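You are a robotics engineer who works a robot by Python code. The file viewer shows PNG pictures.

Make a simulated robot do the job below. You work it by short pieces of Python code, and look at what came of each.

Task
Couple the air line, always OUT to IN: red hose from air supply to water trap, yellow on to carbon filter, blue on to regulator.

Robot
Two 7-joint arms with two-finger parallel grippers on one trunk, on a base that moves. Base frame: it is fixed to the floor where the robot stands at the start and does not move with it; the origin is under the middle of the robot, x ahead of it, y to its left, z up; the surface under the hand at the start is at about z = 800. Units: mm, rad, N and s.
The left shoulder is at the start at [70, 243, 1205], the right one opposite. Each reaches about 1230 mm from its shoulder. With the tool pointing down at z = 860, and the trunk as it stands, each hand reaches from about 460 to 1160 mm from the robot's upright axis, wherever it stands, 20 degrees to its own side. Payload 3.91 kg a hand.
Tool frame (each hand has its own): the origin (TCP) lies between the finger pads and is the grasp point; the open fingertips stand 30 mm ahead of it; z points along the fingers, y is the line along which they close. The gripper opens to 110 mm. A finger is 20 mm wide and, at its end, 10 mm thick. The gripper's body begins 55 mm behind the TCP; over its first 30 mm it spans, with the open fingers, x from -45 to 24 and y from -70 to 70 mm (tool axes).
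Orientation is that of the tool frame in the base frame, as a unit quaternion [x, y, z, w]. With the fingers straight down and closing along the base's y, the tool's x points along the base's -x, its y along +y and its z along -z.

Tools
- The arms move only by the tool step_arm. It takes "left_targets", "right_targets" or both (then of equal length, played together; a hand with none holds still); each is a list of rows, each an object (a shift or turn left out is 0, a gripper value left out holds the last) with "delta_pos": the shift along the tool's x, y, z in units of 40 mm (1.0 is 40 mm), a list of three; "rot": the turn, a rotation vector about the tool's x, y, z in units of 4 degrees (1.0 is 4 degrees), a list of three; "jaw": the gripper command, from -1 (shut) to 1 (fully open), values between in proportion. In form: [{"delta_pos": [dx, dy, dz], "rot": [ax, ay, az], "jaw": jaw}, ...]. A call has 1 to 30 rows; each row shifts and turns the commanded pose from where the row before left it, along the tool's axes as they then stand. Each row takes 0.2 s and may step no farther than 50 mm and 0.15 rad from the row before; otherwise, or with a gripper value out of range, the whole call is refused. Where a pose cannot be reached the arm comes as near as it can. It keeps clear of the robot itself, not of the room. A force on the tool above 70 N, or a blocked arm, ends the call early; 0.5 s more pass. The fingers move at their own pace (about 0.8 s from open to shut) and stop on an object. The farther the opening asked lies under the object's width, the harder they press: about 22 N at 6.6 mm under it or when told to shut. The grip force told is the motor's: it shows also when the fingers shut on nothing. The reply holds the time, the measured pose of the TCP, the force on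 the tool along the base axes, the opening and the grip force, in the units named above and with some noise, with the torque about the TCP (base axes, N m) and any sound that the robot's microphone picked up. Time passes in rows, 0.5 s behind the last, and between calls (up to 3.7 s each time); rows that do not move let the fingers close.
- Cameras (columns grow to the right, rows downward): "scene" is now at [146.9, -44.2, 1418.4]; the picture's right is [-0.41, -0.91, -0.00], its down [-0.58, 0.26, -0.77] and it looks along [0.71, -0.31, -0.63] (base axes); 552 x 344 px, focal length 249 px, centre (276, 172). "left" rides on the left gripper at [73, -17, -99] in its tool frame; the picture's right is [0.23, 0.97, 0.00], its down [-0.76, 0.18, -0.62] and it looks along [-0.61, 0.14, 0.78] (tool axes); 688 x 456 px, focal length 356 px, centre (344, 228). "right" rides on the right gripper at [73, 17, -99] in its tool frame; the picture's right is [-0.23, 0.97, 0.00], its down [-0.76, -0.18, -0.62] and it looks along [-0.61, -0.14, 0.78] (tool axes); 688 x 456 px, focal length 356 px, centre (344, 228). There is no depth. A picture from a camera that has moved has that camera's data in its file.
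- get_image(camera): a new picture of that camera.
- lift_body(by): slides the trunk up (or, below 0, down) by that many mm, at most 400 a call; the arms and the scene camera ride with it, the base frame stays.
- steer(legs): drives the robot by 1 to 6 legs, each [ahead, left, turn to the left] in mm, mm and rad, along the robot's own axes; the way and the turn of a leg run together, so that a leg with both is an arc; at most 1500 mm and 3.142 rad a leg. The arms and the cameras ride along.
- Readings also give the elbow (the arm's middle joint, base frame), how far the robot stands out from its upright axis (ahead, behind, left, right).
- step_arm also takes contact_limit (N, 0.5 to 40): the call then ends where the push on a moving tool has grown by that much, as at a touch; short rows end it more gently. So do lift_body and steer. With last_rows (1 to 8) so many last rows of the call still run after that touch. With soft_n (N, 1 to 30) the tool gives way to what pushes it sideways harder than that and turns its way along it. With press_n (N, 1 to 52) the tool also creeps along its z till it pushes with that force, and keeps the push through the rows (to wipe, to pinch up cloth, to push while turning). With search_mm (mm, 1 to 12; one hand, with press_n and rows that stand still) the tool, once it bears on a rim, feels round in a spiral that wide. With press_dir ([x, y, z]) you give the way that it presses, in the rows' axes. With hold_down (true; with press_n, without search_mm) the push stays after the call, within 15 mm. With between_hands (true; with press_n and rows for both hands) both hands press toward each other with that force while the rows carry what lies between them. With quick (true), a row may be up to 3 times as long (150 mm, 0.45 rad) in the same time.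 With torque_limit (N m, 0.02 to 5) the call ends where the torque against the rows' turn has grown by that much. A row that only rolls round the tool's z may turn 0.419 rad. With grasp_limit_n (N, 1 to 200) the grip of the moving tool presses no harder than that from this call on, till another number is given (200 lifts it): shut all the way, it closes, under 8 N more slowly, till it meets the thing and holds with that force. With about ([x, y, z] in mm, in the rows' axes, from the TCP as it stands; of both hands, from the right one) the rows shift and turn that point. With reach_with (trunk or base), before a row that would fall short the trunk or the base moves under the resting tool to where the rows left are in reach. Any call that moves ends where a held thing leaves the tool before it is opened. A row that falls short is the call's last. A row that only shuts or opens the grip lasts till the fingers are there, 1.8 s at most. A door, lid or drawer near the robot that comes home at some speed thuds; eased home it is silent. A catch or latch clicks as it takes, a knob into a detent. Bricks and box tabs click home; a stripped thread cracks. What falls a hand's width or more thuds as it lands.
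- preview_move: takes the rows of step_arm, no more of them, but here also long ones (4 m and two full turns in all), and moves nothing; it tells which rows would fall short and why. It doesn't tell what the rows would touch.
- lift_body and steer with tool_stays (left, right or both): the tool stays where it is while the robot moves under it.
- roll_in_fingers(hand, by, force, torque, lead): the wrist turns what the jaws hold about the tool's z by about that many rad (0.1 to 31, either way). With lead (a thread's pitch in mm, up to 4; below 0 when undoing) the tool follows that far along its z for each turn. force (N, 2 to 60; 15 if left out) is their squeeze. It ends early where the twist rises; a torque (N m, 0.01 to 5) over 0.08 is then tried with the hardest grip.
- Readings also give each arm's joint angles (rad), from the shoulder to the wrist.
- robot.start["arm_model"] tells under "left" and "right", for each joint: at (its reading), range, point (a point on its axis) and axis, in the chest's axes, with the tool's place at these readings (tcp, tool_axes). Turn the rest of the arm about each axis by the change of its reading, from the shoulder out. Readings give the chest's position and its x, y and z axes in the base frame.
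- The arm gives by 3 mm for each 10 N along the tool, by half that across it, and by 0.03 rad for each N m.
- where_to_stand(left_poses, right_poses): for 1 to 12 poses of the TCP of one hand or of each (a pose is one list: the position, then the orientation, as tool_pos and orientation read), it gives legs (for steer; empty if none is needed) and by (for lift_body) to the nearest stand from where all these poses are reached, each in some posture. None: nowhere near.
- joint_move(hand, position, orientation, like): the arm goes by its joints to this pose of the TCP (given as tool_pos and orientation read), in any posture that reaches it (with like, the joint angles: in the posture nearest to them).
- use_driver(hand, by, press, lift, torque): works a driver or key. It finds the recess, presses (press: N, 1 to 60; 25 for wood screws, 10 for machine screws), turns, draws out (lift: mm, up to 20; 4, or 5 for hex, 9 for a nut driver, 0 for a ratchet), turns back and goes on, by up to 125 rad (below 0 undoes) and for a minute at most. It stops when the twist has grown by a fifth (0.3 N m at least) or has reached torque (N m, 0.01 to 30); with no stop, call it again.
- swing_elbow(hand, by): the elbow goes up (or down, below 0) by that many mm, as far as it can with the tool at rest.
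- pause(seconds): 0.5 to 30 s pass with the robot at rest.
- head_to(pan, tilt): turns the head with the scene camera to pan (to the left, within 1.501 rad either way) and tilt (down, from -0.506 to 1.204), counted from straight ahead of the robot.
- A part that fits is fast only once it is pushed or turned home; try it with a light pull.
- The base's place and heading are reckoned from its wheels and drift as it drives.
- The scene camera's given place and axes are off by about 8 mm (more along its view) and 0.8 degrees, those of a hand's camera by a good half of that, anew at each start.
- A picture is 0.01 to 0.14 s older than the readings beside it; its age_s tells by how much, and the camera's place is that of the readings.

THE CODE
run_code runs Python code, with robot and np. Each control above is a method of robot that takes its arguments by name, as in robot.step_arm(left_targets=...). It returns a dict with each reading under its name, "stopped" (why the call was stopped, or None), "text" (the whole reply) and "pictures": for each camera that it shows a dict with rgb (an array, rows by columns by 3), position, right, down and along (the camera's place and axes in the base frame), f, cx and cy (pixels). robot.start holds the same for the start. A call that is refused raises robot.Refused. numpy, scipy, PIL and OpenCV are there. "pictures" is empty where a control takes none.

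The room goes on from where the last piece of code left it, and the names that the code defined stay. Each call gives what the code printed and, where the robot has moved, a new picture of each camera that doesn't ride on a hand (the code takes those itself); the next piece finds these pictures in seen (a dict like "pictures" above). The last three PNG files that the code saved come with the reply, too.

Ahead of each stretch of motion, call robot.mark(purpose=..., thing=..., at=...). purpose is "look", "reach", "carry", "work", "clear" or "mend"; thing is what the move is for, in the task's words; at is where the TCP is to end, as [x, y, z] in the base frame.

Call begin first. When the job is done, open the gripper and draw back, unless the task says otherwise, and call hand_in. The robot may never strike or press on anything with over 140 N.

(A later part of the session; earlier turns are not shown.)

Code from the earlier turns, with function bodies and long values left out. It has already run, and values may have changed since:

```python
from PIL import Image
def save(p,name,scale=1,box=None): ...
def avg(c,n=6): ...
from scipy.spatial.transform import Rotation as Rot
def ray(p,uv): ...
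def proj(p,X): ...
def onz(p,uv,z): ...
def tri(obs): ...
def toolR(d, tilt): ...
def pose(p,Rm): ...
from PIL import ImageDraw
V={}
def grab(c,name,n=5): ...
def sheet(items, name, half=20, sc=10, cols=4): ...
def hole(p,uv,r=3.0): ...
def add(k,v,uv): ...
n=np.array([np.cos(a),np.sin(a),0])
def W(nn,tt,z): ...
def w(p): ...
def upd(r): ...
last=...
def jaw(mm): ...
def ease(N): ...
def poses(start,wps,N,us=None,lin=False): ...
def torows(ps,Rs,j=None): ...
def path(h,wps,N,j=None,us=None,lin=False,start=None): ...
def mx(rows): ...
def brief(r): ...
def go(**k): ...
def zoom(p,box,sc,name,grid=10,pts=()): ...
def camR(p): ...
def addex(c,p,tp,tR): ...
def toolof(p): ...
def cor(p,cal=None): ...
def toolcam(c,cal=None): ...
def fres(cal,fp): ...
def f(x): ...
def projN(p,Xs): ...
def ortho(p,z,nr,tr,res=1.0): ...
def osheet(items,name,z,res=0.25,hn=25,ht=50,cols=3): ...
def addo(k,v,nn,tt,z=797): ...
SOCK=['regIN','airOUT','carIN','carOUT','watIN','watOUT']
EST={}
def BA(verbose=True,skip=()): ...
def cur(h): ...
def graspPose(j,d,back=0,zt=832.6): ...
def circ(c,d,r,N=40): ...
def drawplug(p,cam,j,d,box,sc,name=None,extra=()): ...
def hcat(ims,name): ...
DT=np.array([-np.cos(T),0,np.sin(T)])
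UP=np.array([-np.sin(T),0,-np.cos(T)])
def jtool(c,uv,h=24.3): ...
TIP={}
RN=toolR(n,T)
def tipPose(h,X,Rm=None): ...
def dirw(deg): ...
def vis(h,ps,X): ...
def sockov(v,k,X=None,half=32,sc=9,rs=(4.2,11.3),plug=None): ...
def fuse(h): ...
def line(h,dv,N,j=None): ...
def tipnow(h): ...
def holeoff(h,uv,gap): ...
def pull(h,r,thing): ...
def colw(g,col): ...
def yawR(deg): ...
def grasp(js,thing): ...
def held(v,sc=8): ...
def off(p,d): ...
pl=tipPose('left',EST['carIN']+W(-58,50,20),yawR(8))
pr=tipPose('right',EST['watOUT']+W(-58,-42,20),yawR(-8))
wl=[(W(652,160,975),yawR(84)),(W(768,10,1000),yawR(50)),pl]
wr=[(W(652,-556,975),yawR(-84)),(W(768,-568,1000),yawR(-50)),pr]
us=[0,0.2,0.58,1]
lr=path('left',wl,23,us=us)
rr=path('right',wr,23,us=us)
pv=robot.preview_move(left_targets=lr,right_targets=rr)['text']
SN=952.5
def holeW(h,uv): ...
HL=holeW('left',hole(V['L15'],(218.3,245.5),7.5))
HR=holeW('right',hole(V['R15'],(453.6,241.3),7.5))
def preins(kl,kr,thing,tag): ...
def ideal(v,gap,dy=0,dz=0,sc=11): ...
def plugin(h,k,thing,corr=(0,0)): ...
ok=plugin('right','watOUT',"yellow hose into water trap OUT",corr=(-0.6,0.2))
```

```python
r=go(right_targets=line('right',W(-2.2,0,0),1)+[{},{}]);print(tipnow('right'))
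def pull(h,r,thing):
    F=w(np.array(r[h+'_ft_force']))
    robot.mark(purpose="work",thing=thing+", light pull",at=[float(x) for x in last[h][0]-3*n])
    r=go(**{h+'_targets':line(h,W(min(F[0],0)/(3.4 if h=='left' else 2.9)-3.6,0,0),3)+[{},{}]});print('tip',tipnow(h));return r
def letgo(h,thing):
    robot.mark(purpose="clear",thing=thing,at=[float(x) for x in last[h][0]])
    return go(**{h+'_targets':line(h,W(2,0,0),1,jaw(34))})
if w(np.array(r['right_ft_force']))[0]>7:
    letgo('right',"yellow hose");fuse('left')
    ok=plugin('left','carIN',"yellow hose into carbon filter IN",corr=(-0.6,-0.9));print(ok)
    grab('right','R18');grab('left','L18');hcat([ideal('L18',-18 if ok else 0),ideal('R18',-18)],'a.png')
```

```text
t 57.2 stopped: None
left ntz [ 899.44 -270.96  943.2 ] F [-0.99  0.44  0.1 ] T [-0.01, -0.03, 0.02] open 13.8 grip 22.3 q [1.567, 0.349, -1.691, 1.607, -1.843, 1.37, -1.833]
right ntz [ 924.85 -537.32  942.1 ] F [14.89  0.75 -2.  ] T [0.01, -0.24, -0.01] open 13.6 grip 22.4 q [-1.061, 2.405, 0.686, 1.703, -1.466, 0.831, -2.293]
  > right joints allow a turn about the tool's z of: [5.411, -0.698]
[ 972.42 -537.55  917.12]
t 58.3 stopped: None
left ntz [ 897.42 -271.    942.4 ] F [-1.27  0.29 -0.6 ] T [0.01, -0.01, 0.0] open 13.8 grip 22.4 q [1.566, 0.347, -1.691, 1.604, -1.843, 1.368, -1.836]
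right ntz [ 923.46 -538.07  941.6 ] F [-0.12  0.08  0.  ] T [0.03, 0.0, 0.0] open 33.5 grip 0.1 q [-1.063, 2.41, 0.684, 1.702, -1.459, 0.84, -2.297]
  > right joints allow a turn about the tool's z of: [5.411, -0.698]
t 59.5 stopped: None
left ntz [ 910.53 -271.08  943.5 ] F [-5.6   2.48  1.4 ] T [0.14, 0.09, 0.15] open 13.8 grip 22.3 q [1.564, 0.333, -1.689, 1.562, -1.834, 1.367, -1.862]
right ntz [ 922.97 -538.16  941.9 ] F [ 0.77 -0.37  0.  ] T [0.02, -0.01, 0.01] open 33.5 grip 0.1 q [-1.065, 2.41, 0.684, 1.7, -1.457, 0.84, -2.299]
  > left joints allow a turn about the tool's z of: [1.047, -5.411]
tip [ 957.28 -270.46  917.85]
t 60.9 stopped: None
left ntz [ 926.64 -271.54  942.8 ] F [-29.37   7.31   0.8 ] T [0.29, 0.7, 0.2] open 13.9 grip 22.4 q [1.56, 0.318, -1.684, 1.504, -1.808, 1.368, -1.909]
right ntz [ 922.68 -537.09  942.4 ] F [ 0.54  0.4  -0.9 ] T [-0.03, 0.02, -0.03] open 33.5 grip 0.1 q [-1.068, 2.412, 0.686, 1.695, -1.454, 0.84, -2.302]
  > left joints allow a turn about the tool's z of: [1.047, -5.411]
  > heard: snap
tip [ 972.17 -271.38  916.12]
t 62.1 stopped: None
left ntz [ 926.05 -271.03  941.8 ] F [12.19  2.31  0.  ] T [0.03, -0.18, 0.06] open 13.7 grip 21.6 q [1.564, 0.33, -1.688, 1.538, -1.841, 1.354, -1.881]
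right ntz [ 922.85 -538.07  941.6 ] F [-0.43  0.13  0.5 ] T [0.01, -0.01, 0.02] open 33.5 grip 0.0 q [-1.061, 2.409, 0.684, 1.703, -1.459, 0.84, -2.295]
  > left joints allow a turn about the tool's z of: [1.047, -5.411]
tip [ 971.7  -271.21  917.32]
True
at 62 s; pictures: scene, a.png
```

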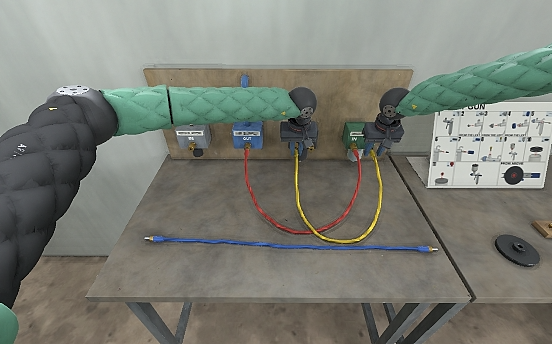

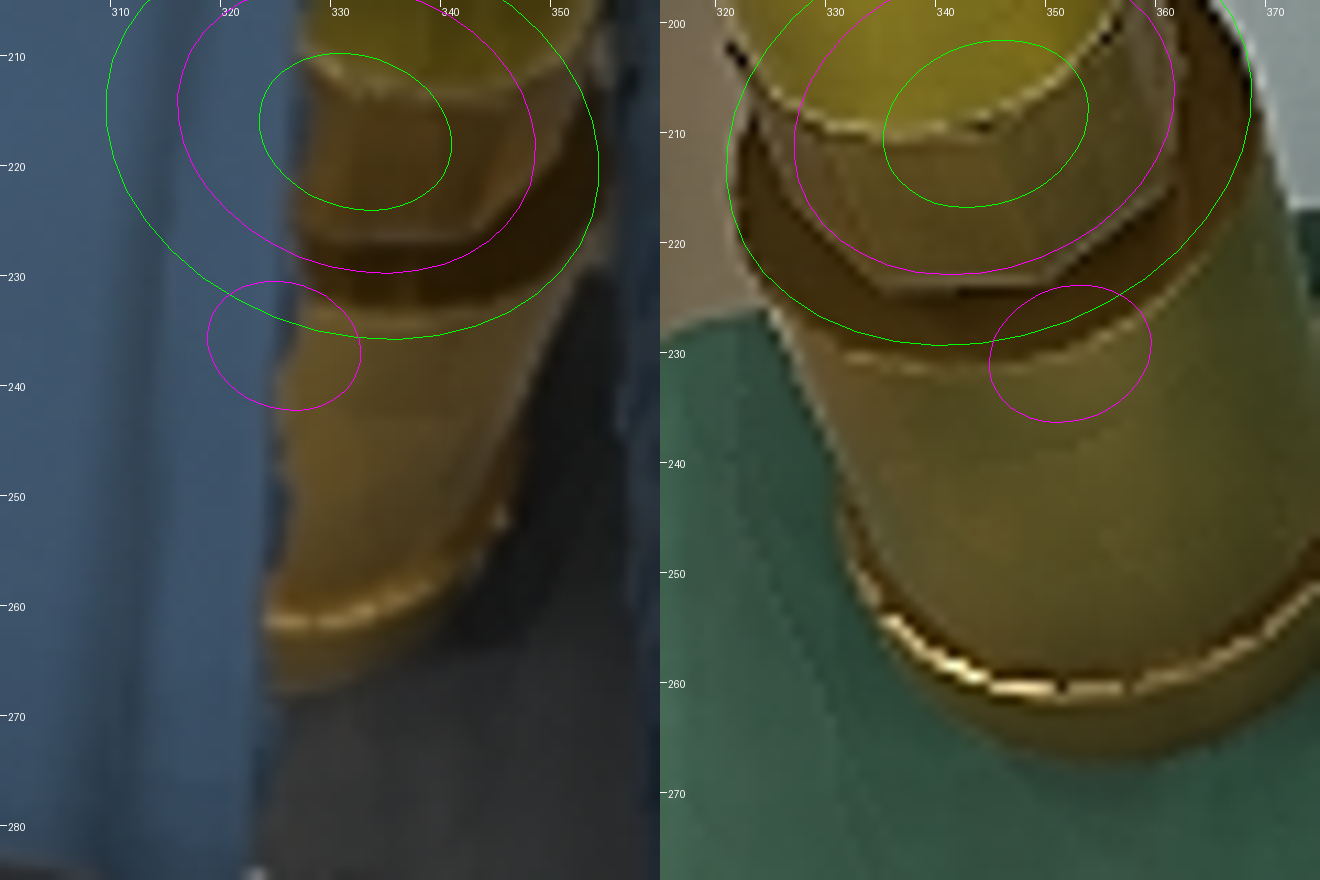

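```python
grab('scene','S18')
osheet([('S18',(653,150)),('S1',(653,150)),('L2',(653,150)),('S18',(619,-630)),('S1',(619,-630)),('R2',(619,-630))],'a.png',808)
Image.fromarray(ortho(V['S18'],805,(500,950),(-720,260),0.7)).save('b.png')
print(w(EST['bLj']),w(EST['bRj']))
```

```text
[653.18 152.52 808.25] [ 619.29 -631.71  808.25]
at 62 s; pictures: a.png, b.png
```

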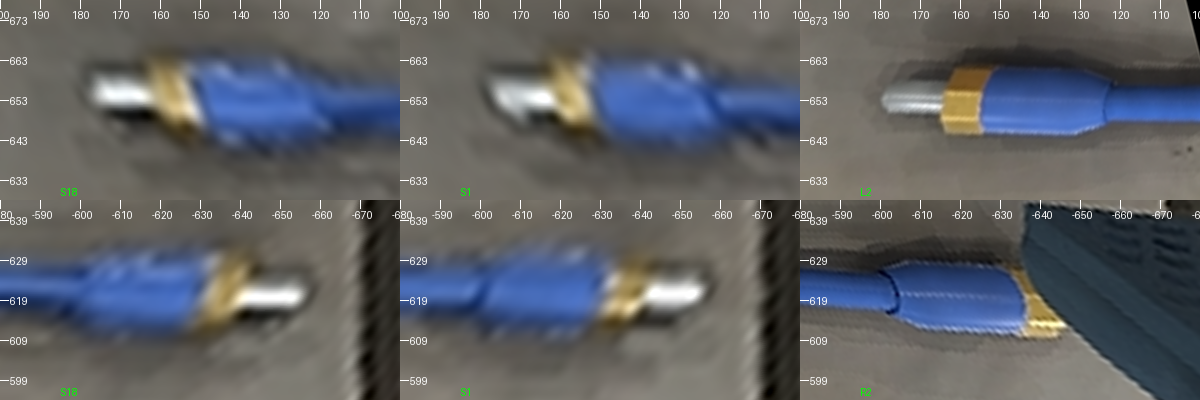

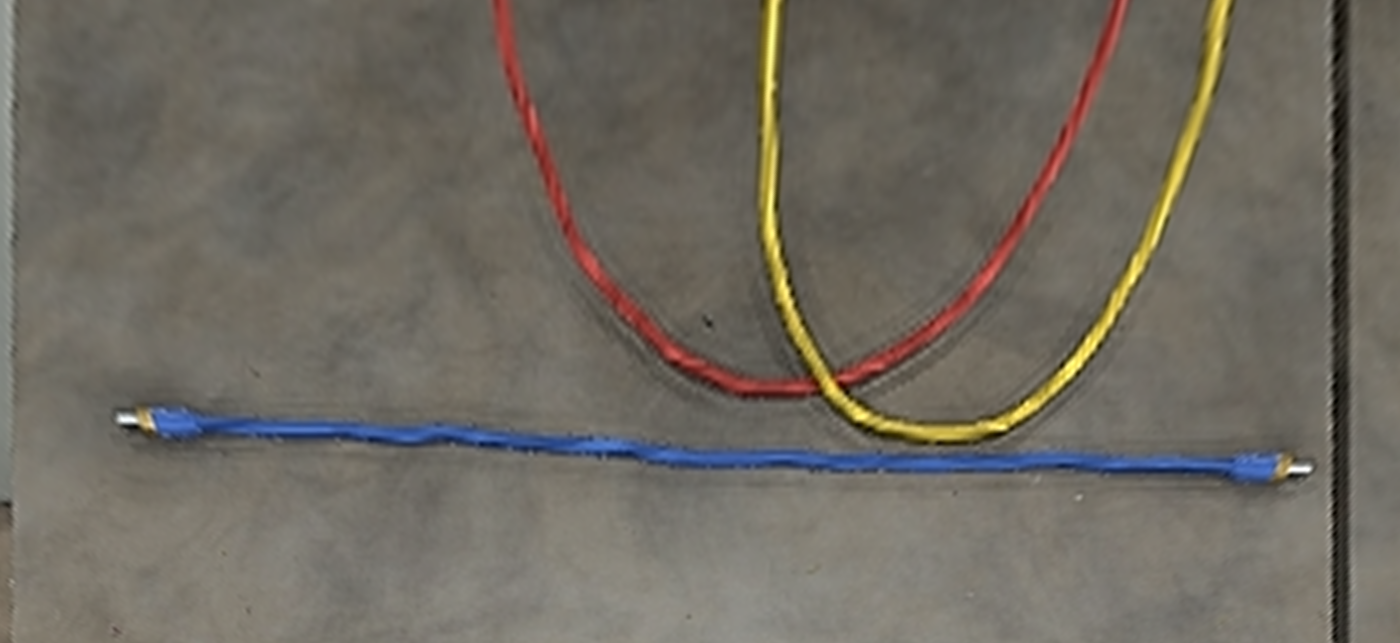

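```python
letgo('left',"yellow hose");fuse('left');fuse('right')
dL=dirw(89);dR=dirw(-92.3)
gl=graspPose(EST['bLj'],dL,35);gr=graspPose(EST['bRj'],dR,35)
l0=last['left'];r0=last['right']
wl=[(l0[0]+W(-18,0,40),RN),(W(785,-85,985),yawR(46)),(gl[0]+W(6,-22,42),yawR(84)),gl]
wr=[(r0[0]+W(-18,0,40),RN),(W(770,-570,985),yawR(-48)),(gr[0]+W(12,8,42),yawR(-87)),gr]
us=[0,0.13,0.51,0.87,1]
lr=path('left',wl,22,jaw(36),us=us);rr=path('right',wr,22,jaw(36),us=us);print(mx(lr),mx(rr))
pv=robot.preview_move(left_targets=lr,right_targets=rr)['text'];print(pv)
if pv.startswith('every row') and max(mx(lr)[1],mx(rr)[1])<0.15 and mx(lr)[0]<50:
    robot.mark(purpose="reach",thing="blue hose",at=[float(x) for x in graspPose(EST['bRj'],dR)[0]])
    r=go(left_targets=lr,right_targets=rr)
    grab('left','L19');grab('right','R19');fuse('left');fuse('right')
    ims=[]
    for v,k,d in(('L19','bLj',dL),('R19','bRj',dR)):
        c=cor(V[v]);u=proj(c,EST[k]);print(u);u=u.astype(int)
        ims.append(drawplug(V[v],c,EST[k],d,(u[0]-45,u[1]-75,u[0]+45,u[1]+50),8))
    hcat(ims,'a.png')
```

```text
t 63.1 stopped: None
left ntz [ 924.04 -271.78  941.9 ] F [ 0.25 -0.26 -0.8 ] T [-0.02, -0.01, 0.01] open 33.6 grip 0.1 q [1.56, 0.328, -1.686, 1.532, -1.831, 1.356, -1.895]
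right ntz [ 922.5  -537.83  941.6 ] F [ 0.18  0.74 -0.1 ] T [0.04, -0.01, 0.02] open 33.5 grip 0.1 q [-1.063, 2.41, 0.684, 1.7, -1.457, 0.84, -2.297]
  > left joints allow a turn about the tool's z of: [1.047, -5.411]
(np.float64(48.7), np.float64(0.132)) (np.float64(32.4), np.float64(0.138))
every row is in reach
t 68.5 stopped: None
left ntz [651.79 121.72 865.7 ] F [-0.34 -0.36 -0.7 ] T [-0.02, 0.03, 0.02] open 35.8 grip 0.0 q [1.473, 1.086, -1.784, 2.206, -1.909, 1.588, -0.424]
right ntz [ 620.15 -603.96  865.6 ] F [ 0.61  0.   -0.5 ] T [0.01, -0.04, -0.02] open 35.5 grip 0.1 q [-0.888, 2.215, 0.363, 2.241, -1.758, 1.08, -0.37]
  > left joints allow a turn about the tool's z of: [2.618, -3.491]
  > right joints allow a turn about the tool's z of: [3.316, -2.618]
[332.46 171.67]
[340.7  155.29]
at 69 s; pictures: scene, a.png
```

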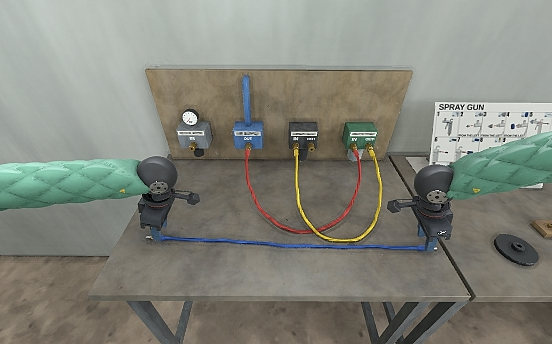

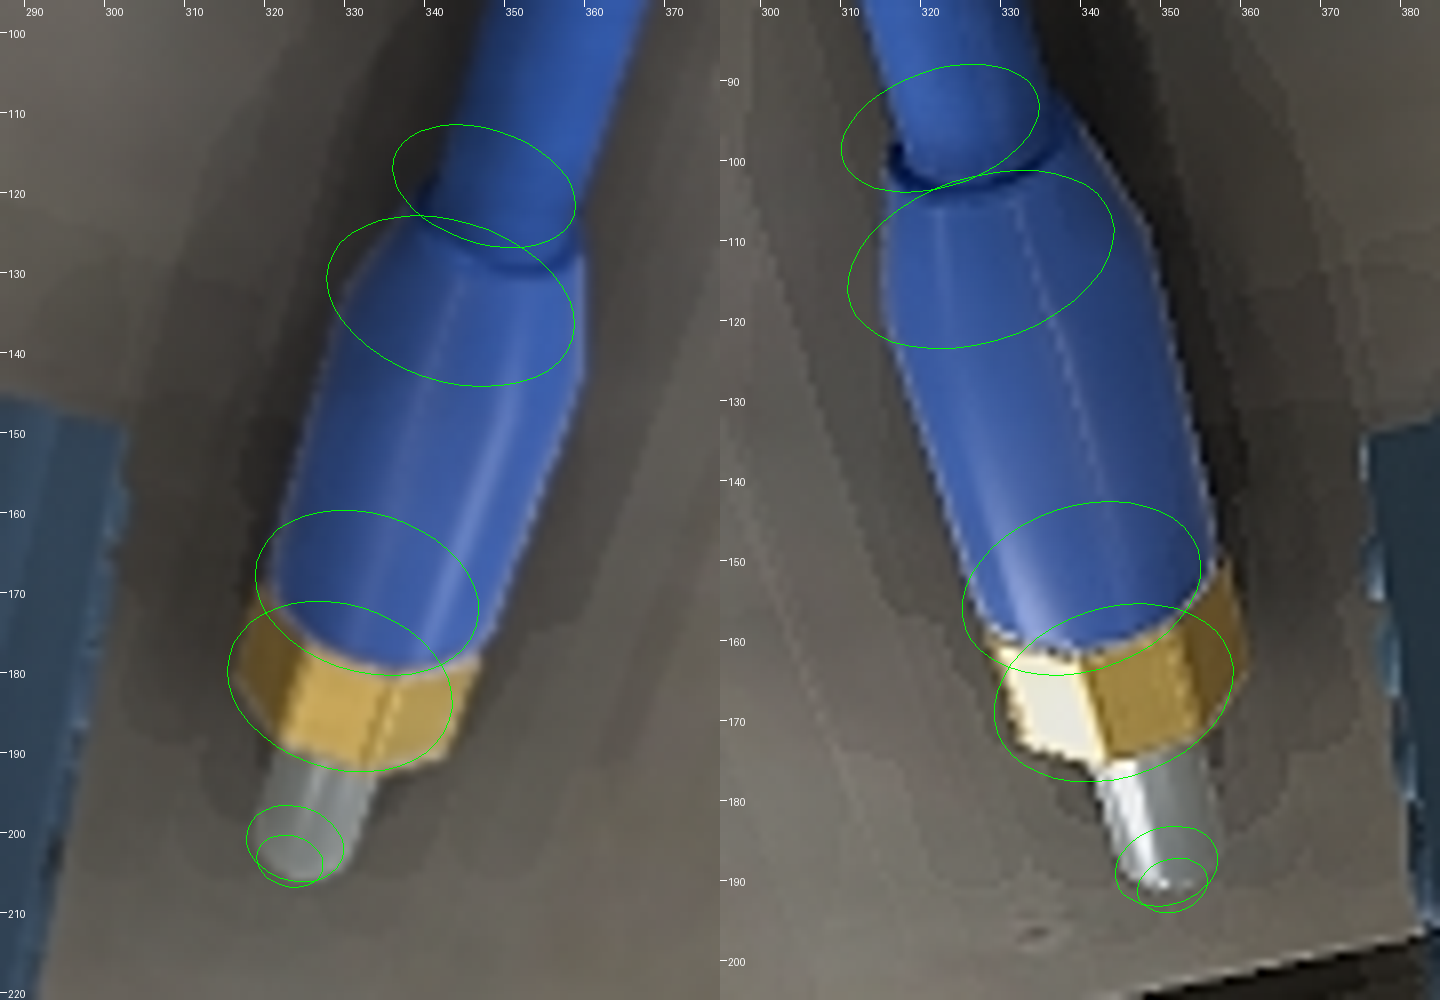

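```python
dR=dirw(-93.3)
r=grasp({'left':('L19',(333.8,171.2),dL),'right':('R19',(342.2,152.6),dR)},"blue hose")
grab('left','L20');grab('right','R20');print(w(fuse('left')[0]),w(fuse('right')[0]))
hcat([held('L20'),held('R20')],'a.png')
```

```text
left junction [653.2  152.94 807.8 ] tcp [652.85 132.44 832.3 ]
right junction [ 620.29 -630.51  807.8 ] tcp [ 621.47 -610.04  832.3 ]
t 70.6 stopped: None
left ntz [652.49 131.78 831.9 ] F [-0.68  0.39  0.2 ] T [0.01, 0.01, -0.03] open 13.6 grip 22.2 q [1.431, 1.084, -1.803, 2.173, -1.95, 1.559, -0.442]
right ntz [ 623.06 -609.65  832.2 ] F [ 1.86 -0.19  0.4 ] T [0.0, -0.03, -0.01] open 13.3 grip 22.4 q [-0.958, 2.229, 0.361, 2.211, -1.806, 1.045, -0.318]
  > left joints allow a turn about the tool's z of: [2.618, -3.491]
  > right joints allow a turn about the tool's z of: [3.316, -2.618]
[652.59 131.86 831.93] [ 622.18 -609.53  831.64]
at 71 s; pictures: scene, a.png
```

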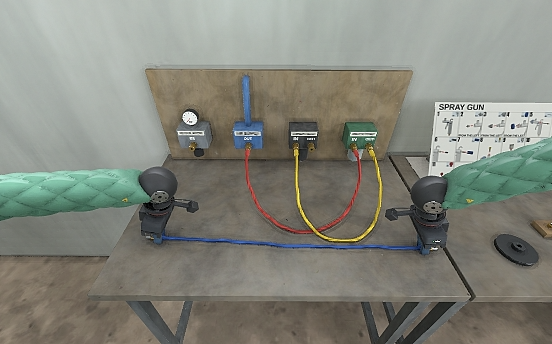

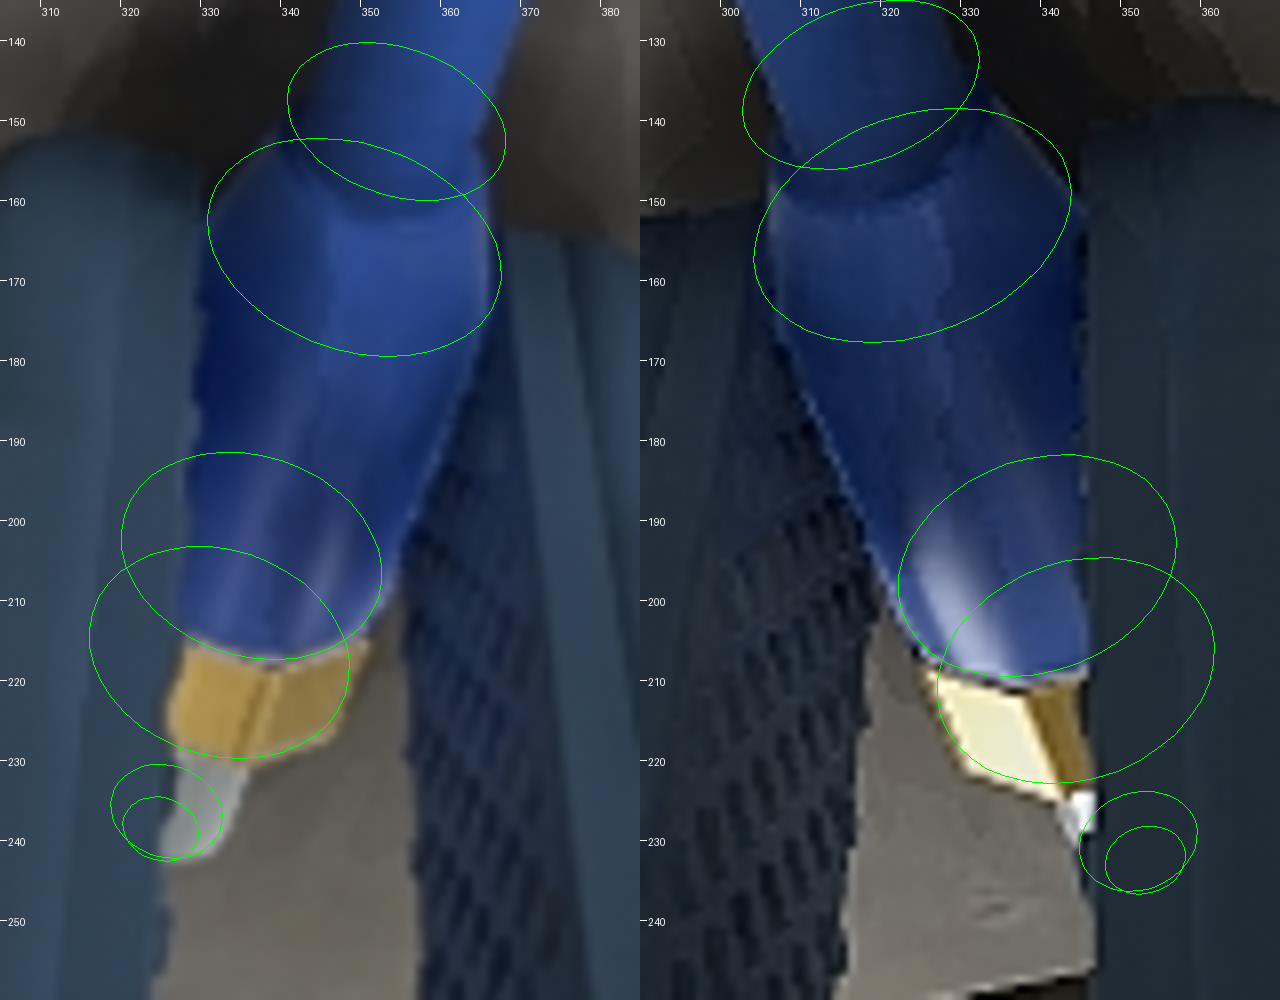

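```python
for c,uv,h in(('left',(337,206.8),24.2),('right',(341,198.3),24.1)):
    j=jtool(c,uv,h);print(c,j,j@DT);j[1]=0;TIP[c]=j+26*DT
pl=tipPose('left',EST['regIN']+W(-58,48,20),yawR(8));pr=tipPose('right',EST['carOUT']+W(-58,-42,20),yawR(-8))
wl=[(W(662,126,950),yawR(86)),(W(765,130,1000),yawR(50)),pl]
wr=[(W(636,-596,950),yawR(-89)),(W(760,-468,1000),yawR(-50)),pr]
us=[0,0.24,0.6,1]
lr=path('left',wl,22,us=us);rr=path('right',wr,22,us=us);print(mx(lr),mx(rr))
pv=robot.preview_move(left_targets=lr,right_targets=rr)['text'];print(pv)
if pv.startswith('every row'):
    robot.mark(purpose="carry",thing="blue hose",at=[float(x) for x in pr[0]])
    r=go(left_targets=lr,right_targets=rr)
    grab('left','L21');grab('right','R21');grab('scene','S21');fuse('left');fuse('right')
    hcat([held('L21'),held('R21')],'a.png');save(V['S21'],'s.png',4,(100,80,460,310))
    hcat([sockov('L21','regIN',rs=(4.1,10.5)),sockov('R21','carOUT',rs=(4.1,10.5))],'b.png')
```

```text
left [-13.13   0.39  28.57] 20.07539181289677
right [-13.76   0.33  28.64] 20.70286615495299
(np.float64(27.1), np.float64(0.115)) (np.float64(39.1), np.float64(0.118))
every row is in reach
t 76.2 stopped: None
left ntz [849.29 141.02 961.5 ] F [-0.02  0.1  -0.6 ] T [-0.02, -0.02, 0.04] open 13.6 grip 22.0 q [1.604, 1.03, -1.709, 1.888, -1.82, 1.314, -2.101]
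right ntz [ 847.43 -363.46  961.7 ] F [-0.61 -0.    0.1 ] T [-0.01, -0.01, 0.0] open 13.3 grip 21.9 q [-1.084, 2.552, 0.824, 1.895, -1.606, 0.96, -1.751]
  > left joints allow a turn about the tool's z of: [0.873, -5.061]
  > right joints allow a turn about the tool's z of: [4.712, -1.222]
at 76 s; pictures: scene, a.png, s.png, b.png
```

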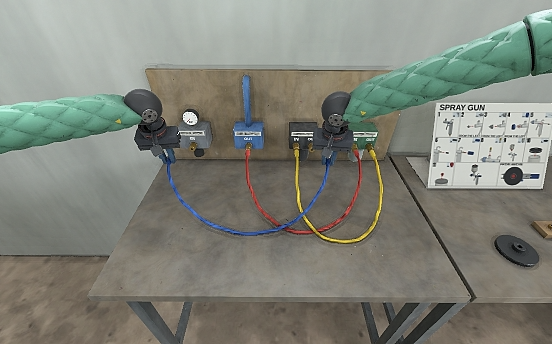

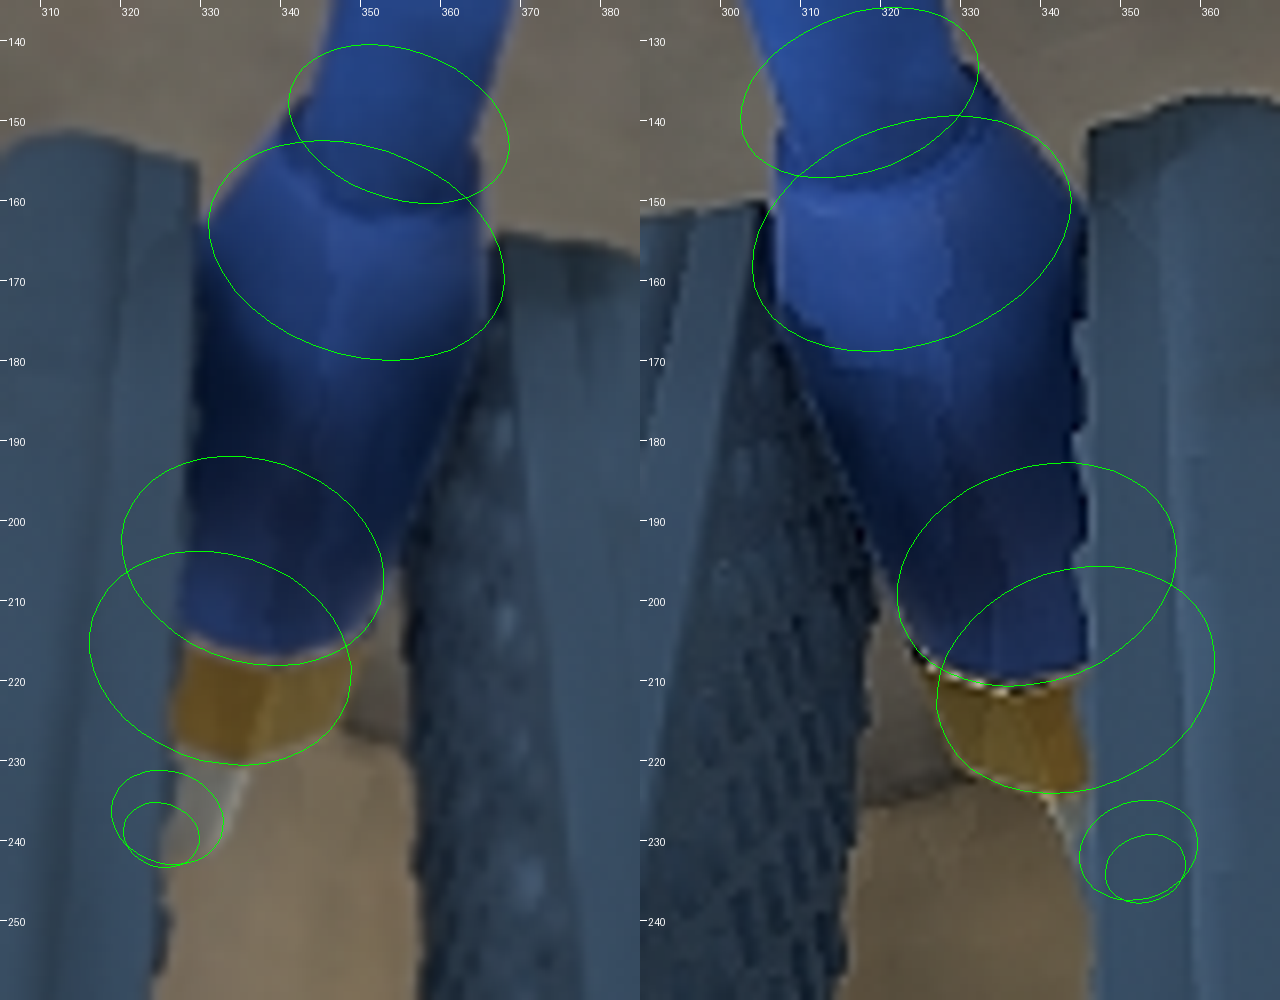

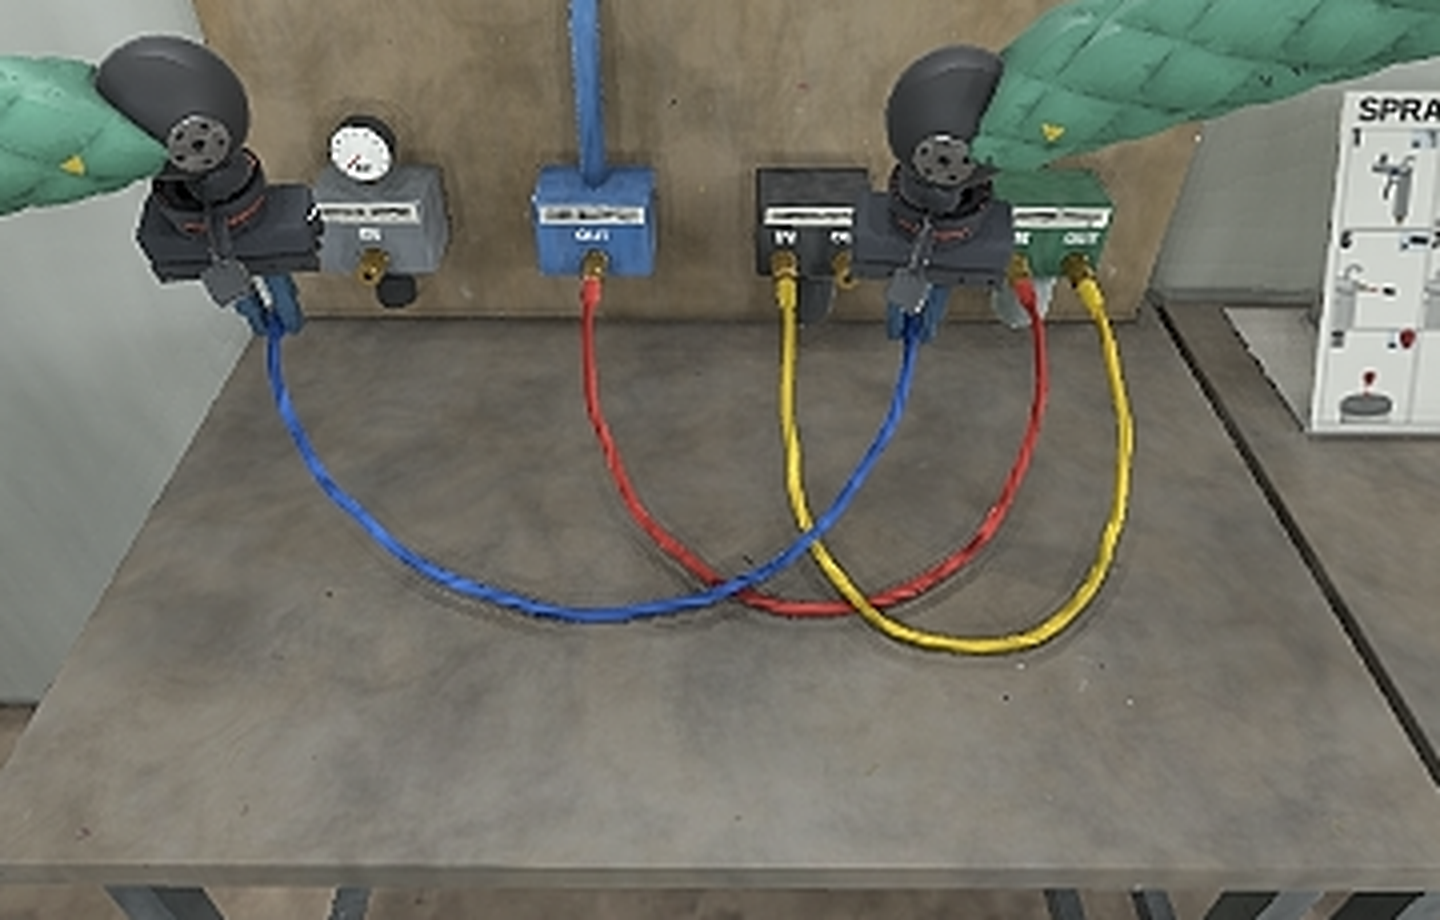

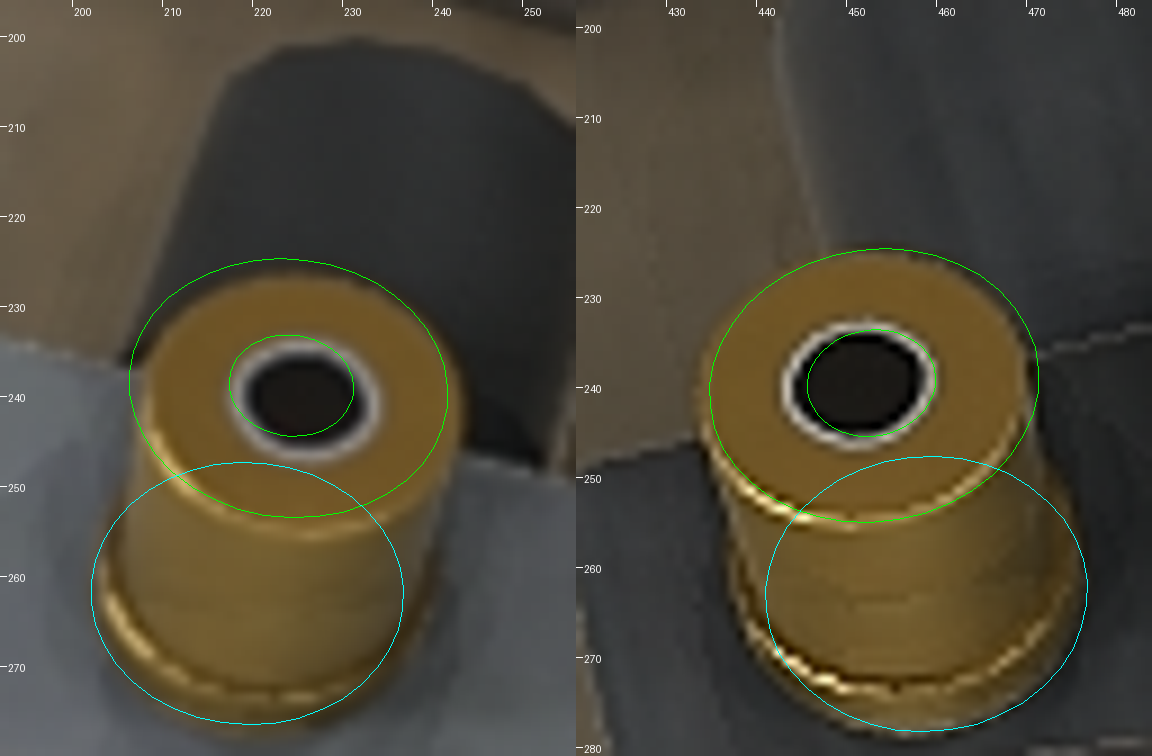

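```python
HL=holeW('left',hole(V['L21'],(225.8,240.5),7.5));HR=holeW('right',hole(V['R21'],(451.5,239.5),7.5))
print(w(HL),w(HR))
EST['regIN']=(EST['regIN']+3*HL)/4;EST['carOUT']=(EST['carOUT']+2*HR)/3
pr=tipPose('right',EST['carOUT']-8*n);pe=tipPose('right',EST['carOUT']+26*n)
pv=robot.preview_move(right_targets=path('right',[pr,pe],12))['text'];print(pv)
if pv.startswith('every row'):
    preins('regIN','carOUT',"blue hose",'22')
    hcat([ideal('L22',8),ideal('R22',8)],'a.png')
```

```text
[952.5   99.65 916.91] [ 952.5  -328.22  916.73]
right hand would fall short: row 4, 5, 6, 7, 8, 9, 10 (row 4: joint 1, 2 at its end (1 is at the shoulder); short by 13.0 mm and 0.017 rad; another posture of the arm reaches the last pose; with reach_with the robot looks for a place from which the rows are in reach)
at 76 s; pictures: scene
```

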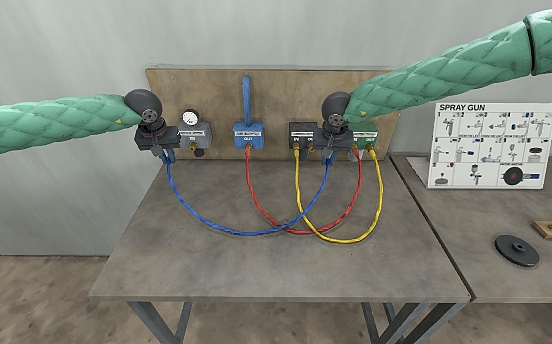

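```python
AM=robot.start['arm_model']
def fk(h,q):
    m=AM[h];Rm=np.eye(3);p=np.zeros(3)
    for i in range(7):
        ax=np.array(m['axis'][i]);ax=ax/np.linalg.norm(ax);pt=np.array(m['point'][i])
        Ri=Rot.from_rotvec(ax*(q[i]-m['at'][i])).as_matrix()
        p=p+Rm@(pt-Ri@pt);Rm=Rm@Ri
    return Rm@np.array(m['tcp'])+p,Rm@np.array(m['tool_axes']).T
cp=np.array(r['chest position']);cA=np.array(r['chest axes'])
qR=np.array(r['right_joint angles']);qL=np.array(r['left_joint angles'])
for A_ in(cA,cA.T):
    p,Rm=fk('right',qR);print(w(cp+A_@p),w(last['right'][0]))
CA=cA if np.linalg.norm(cp+cA@fk('right',qR)[0]-last['right'][0])<np.linalg.norm(cp+cA.T@fk('right',qR)[0]-last['right'][0]) else cA.T
from scipy.optimize import minimize
def margin(h,ps,shift,q0):
    rg=np.array(AM[h]['range'])
    def eq(x):
        p,Rm=fk(h,x[:7]);return np.r_[(cp+shift+CA@p-ps[0])/300,Rot.from_matrix((CA@Rm).T@ps[1]).as_rotvec()]
    s=minimize(lambda x:-x[7],np.r_[q0,0],constraints=[{'type':'eq','fun':eq},{'type':'ineq','fun':lambda x:np.r_[x[:7]-rg[:,0]-x[7],rg[:,1]-x[:7]-x[7]]}],method='SLSQP')
    return round(s.x[7],3),s.x[:7]
for sh in[(0,0,0),(0,0,-60),(0,0,-120),(0,0,-180),(60,0,0),(100,0,0),(0,80,0),(0,120,0),(50,80,0)]:
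    print(sh,margin('right',pe,W(*sh),qR),margin('left',tipPose('left',EST['regIN']+26*n),W(*sh),qL)[0])
```

```text
[853.75 -91.57 984.21] [ 847.37 -363.74  961.12]
[ 840.85 -359.57  968.98] [ 847.37 -363.74  961.12]
(0, 0, 0) (np.float64(-0.073), array([-1.23,  2.64,  0.91,  1.64, -1.53,  0.94, -2.04])) 0.722
(0, 0, -60) (np.float64(-0.039), array([-1.19,  2.6 ,  0.99,  1.65, -1.5 ,  1.04, -2.08])) 0.706
(0, 0, -120) (np.float64(-0.012), array([-1.16,  2.58,  1.07,  1.65, -1.47,  1.13, -2.11])) 0.686
(0, 0, -180) (np.float64(0.007), array([-1.15,  2.56,  1.15,  1.63, -1.45,  1.23, -2.14])) 0.662
(60, 0, 0) (np.float64(-0.029), array([-1.18,  2.59,  0.89,  1.8 , -1.6 ,  0.94, -1.92])) 0.7
(100, 0, 0) (np.float64(-0.003), array([-1.16,  2.57,  0.87,  1.9 , -1.65,  0.94, -1.84])) 0.6
(0, 80, 0) (np.float64(-0.001), array([-1.15,  2.57,  0.79,  1.66, -1.47,  0.87, -2.15])) 0.775
(0, 120, 0) (np.float64(0.032), array([-1.12,  2.53,  0.73,  1.66, -1.44,  0.83, -2.21])) 0.769
(50, 80, 0) (np.float64(0.042), array([-1.11,  2.52,  0.77,  1.79, -1.55,  0.86, -2.04])) 0.722
at 76 s; pictures: none, as the robot has not moved
```

```python
robot.mark(purpose="carry",thing="blue hose",at=[float(x) for x in last['right'][0]])
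r=upd(robot.steer(legs=[[45,110,0]],tool_stays="both"));brief(r);print(r['robot x, y, heading'])
grab('left','L23');grab('right','R23');fuse('left');fuse('right')
hcat([held('L23'),held('R23')],'a.png')
hcat([sockov('L23','regIN',rs=(4.1,10.5)),sockov('R23','carOUT',rs=(4.1,10.5))],'b.png')
print(w(last['left'][1]@DT)*100,w(last['right'][1]@DT)*100)
```

```text
t 79.3 stopped: None
left ntz [846.64 141.07 963.2 ] F [-0.59  0.51  0.1 ] T [-0.04, -0.02, -0.01] open 13.6 grip 22.2 q [1.6, 0.92, -1.705, 2.014, -1.861, 1.372, -1.868]
right ntz [ 847.09 -364.43  960.7 ] F [ 0.12 -0.08 -0.5 ] T [0.0, -0.03, 0.03] open 13.3 grip 22.0 q [-1.0, 2.34, 0.73, 2.019, -1.669, 0.96, -1.836]
[82.1, -113.4, -0.164]
[98.97 14.35  0.13] [ 99.02 -13.94   0.24]
at 79 s; pictures: scene, a.png, b.png
```

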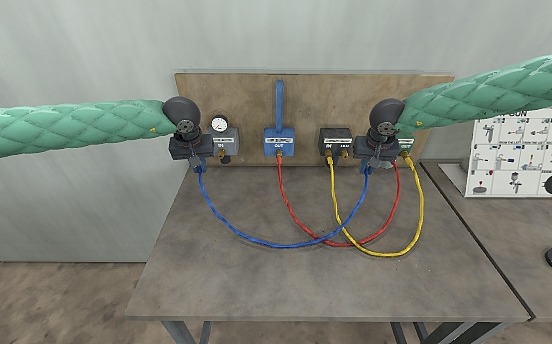

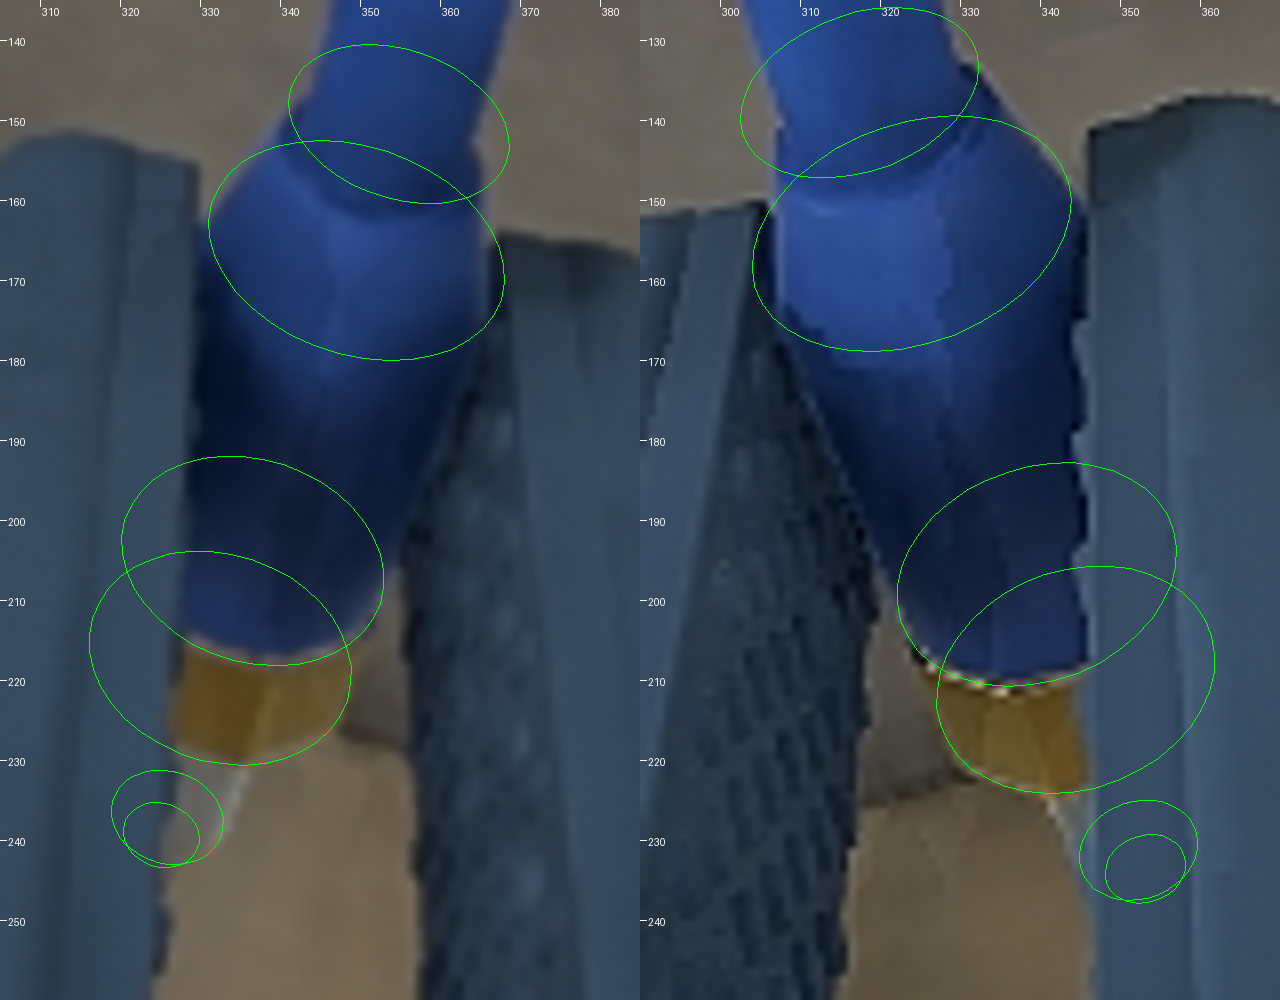

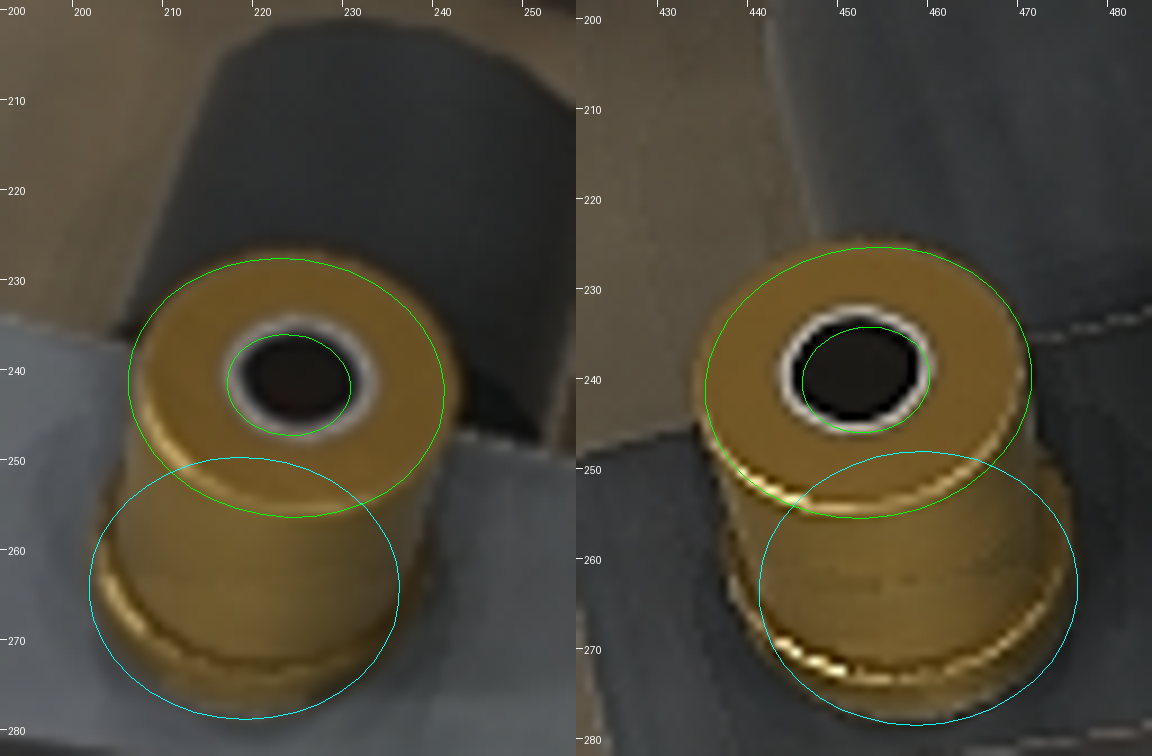

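```python
for h,v in(('left','L21'),('right','R21')):
    a_=toolof(V[v]);print(w(a_[0]),w(last[h][0]))
last['left']=((toolof(V['L21'])[0]+W(849.29,141.02,961.5)+2*last['left'][0])/4,last['left'][1])
last['right']=((toolof(V['R21'])[0]+W(847.43,-363.46,961.7)+2*last['right'][0])/4,last['right'][1])
HL=holeW('left',hole(V['L23'],(225.3,240.5),7.5));HR=holeW('right',hole(V['R23'],(452,239),7.5))
print(w(HL),w(HR))
EST['regIN']=HL;EST['carOUT']=HR
pr=tipPose('right',EST['carOUT']-8*n);pe=tipPose('right',EST['carOUT']+26*n)
pv=robot.preview_move(right_targets=path('right',[pr,pe],12))['text'];print(pv)
if pv.startswith('every row'):
    preins('regIN','carOUT',"blue hose",'24')
    hcat([ideal('L24',8),ideal('R24',8)],'a.png')
```

```text
[848.67 141.29 962.58] [846.27 141.24 962.82]
[ 847.3  -364.01  960.54] [ 846.16 -364.7   961.04]
[952.5   99.85 916.99] [ 952.5  -327.61  916.34]
every row is in reach
(np.float64(14.4), np.float64(0.037)) (np.float64(13.6), np.float64(0.037))
t 81.8 stopped: None
left ntz [897.38 102.34 940.1 ] F [-0.16 -0.84 -0.3 ] T [0.02, -0.02, 0.03] open 13.6 grip 22.1 q [1.569, 0.813, -1.702, 1.883, -1.855, 1.318, -2.026]
right ntz [ 899.52 -325.44  941.3 ] F [0.33 0.46 0.  ] T [0.0, 0.0, -0.02] open 13.3 grip 22.1 q [-1.084, 2.436, 0.773, 1.89, -1.614, 0.899, -2.002]
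  > left joints allow a turn about the tool's z of: [0.873, -5.411]
  > right joints allow a turn about the tool's z of: [4.887, -0.873]
tips [943.01 102.49 915.94] [ 945.86 -326.18  917.16] holes [952.5   99.85 916.99] [ 952.5  -327.61  916.34]
at 82 s; pictures: scene, a.png
```

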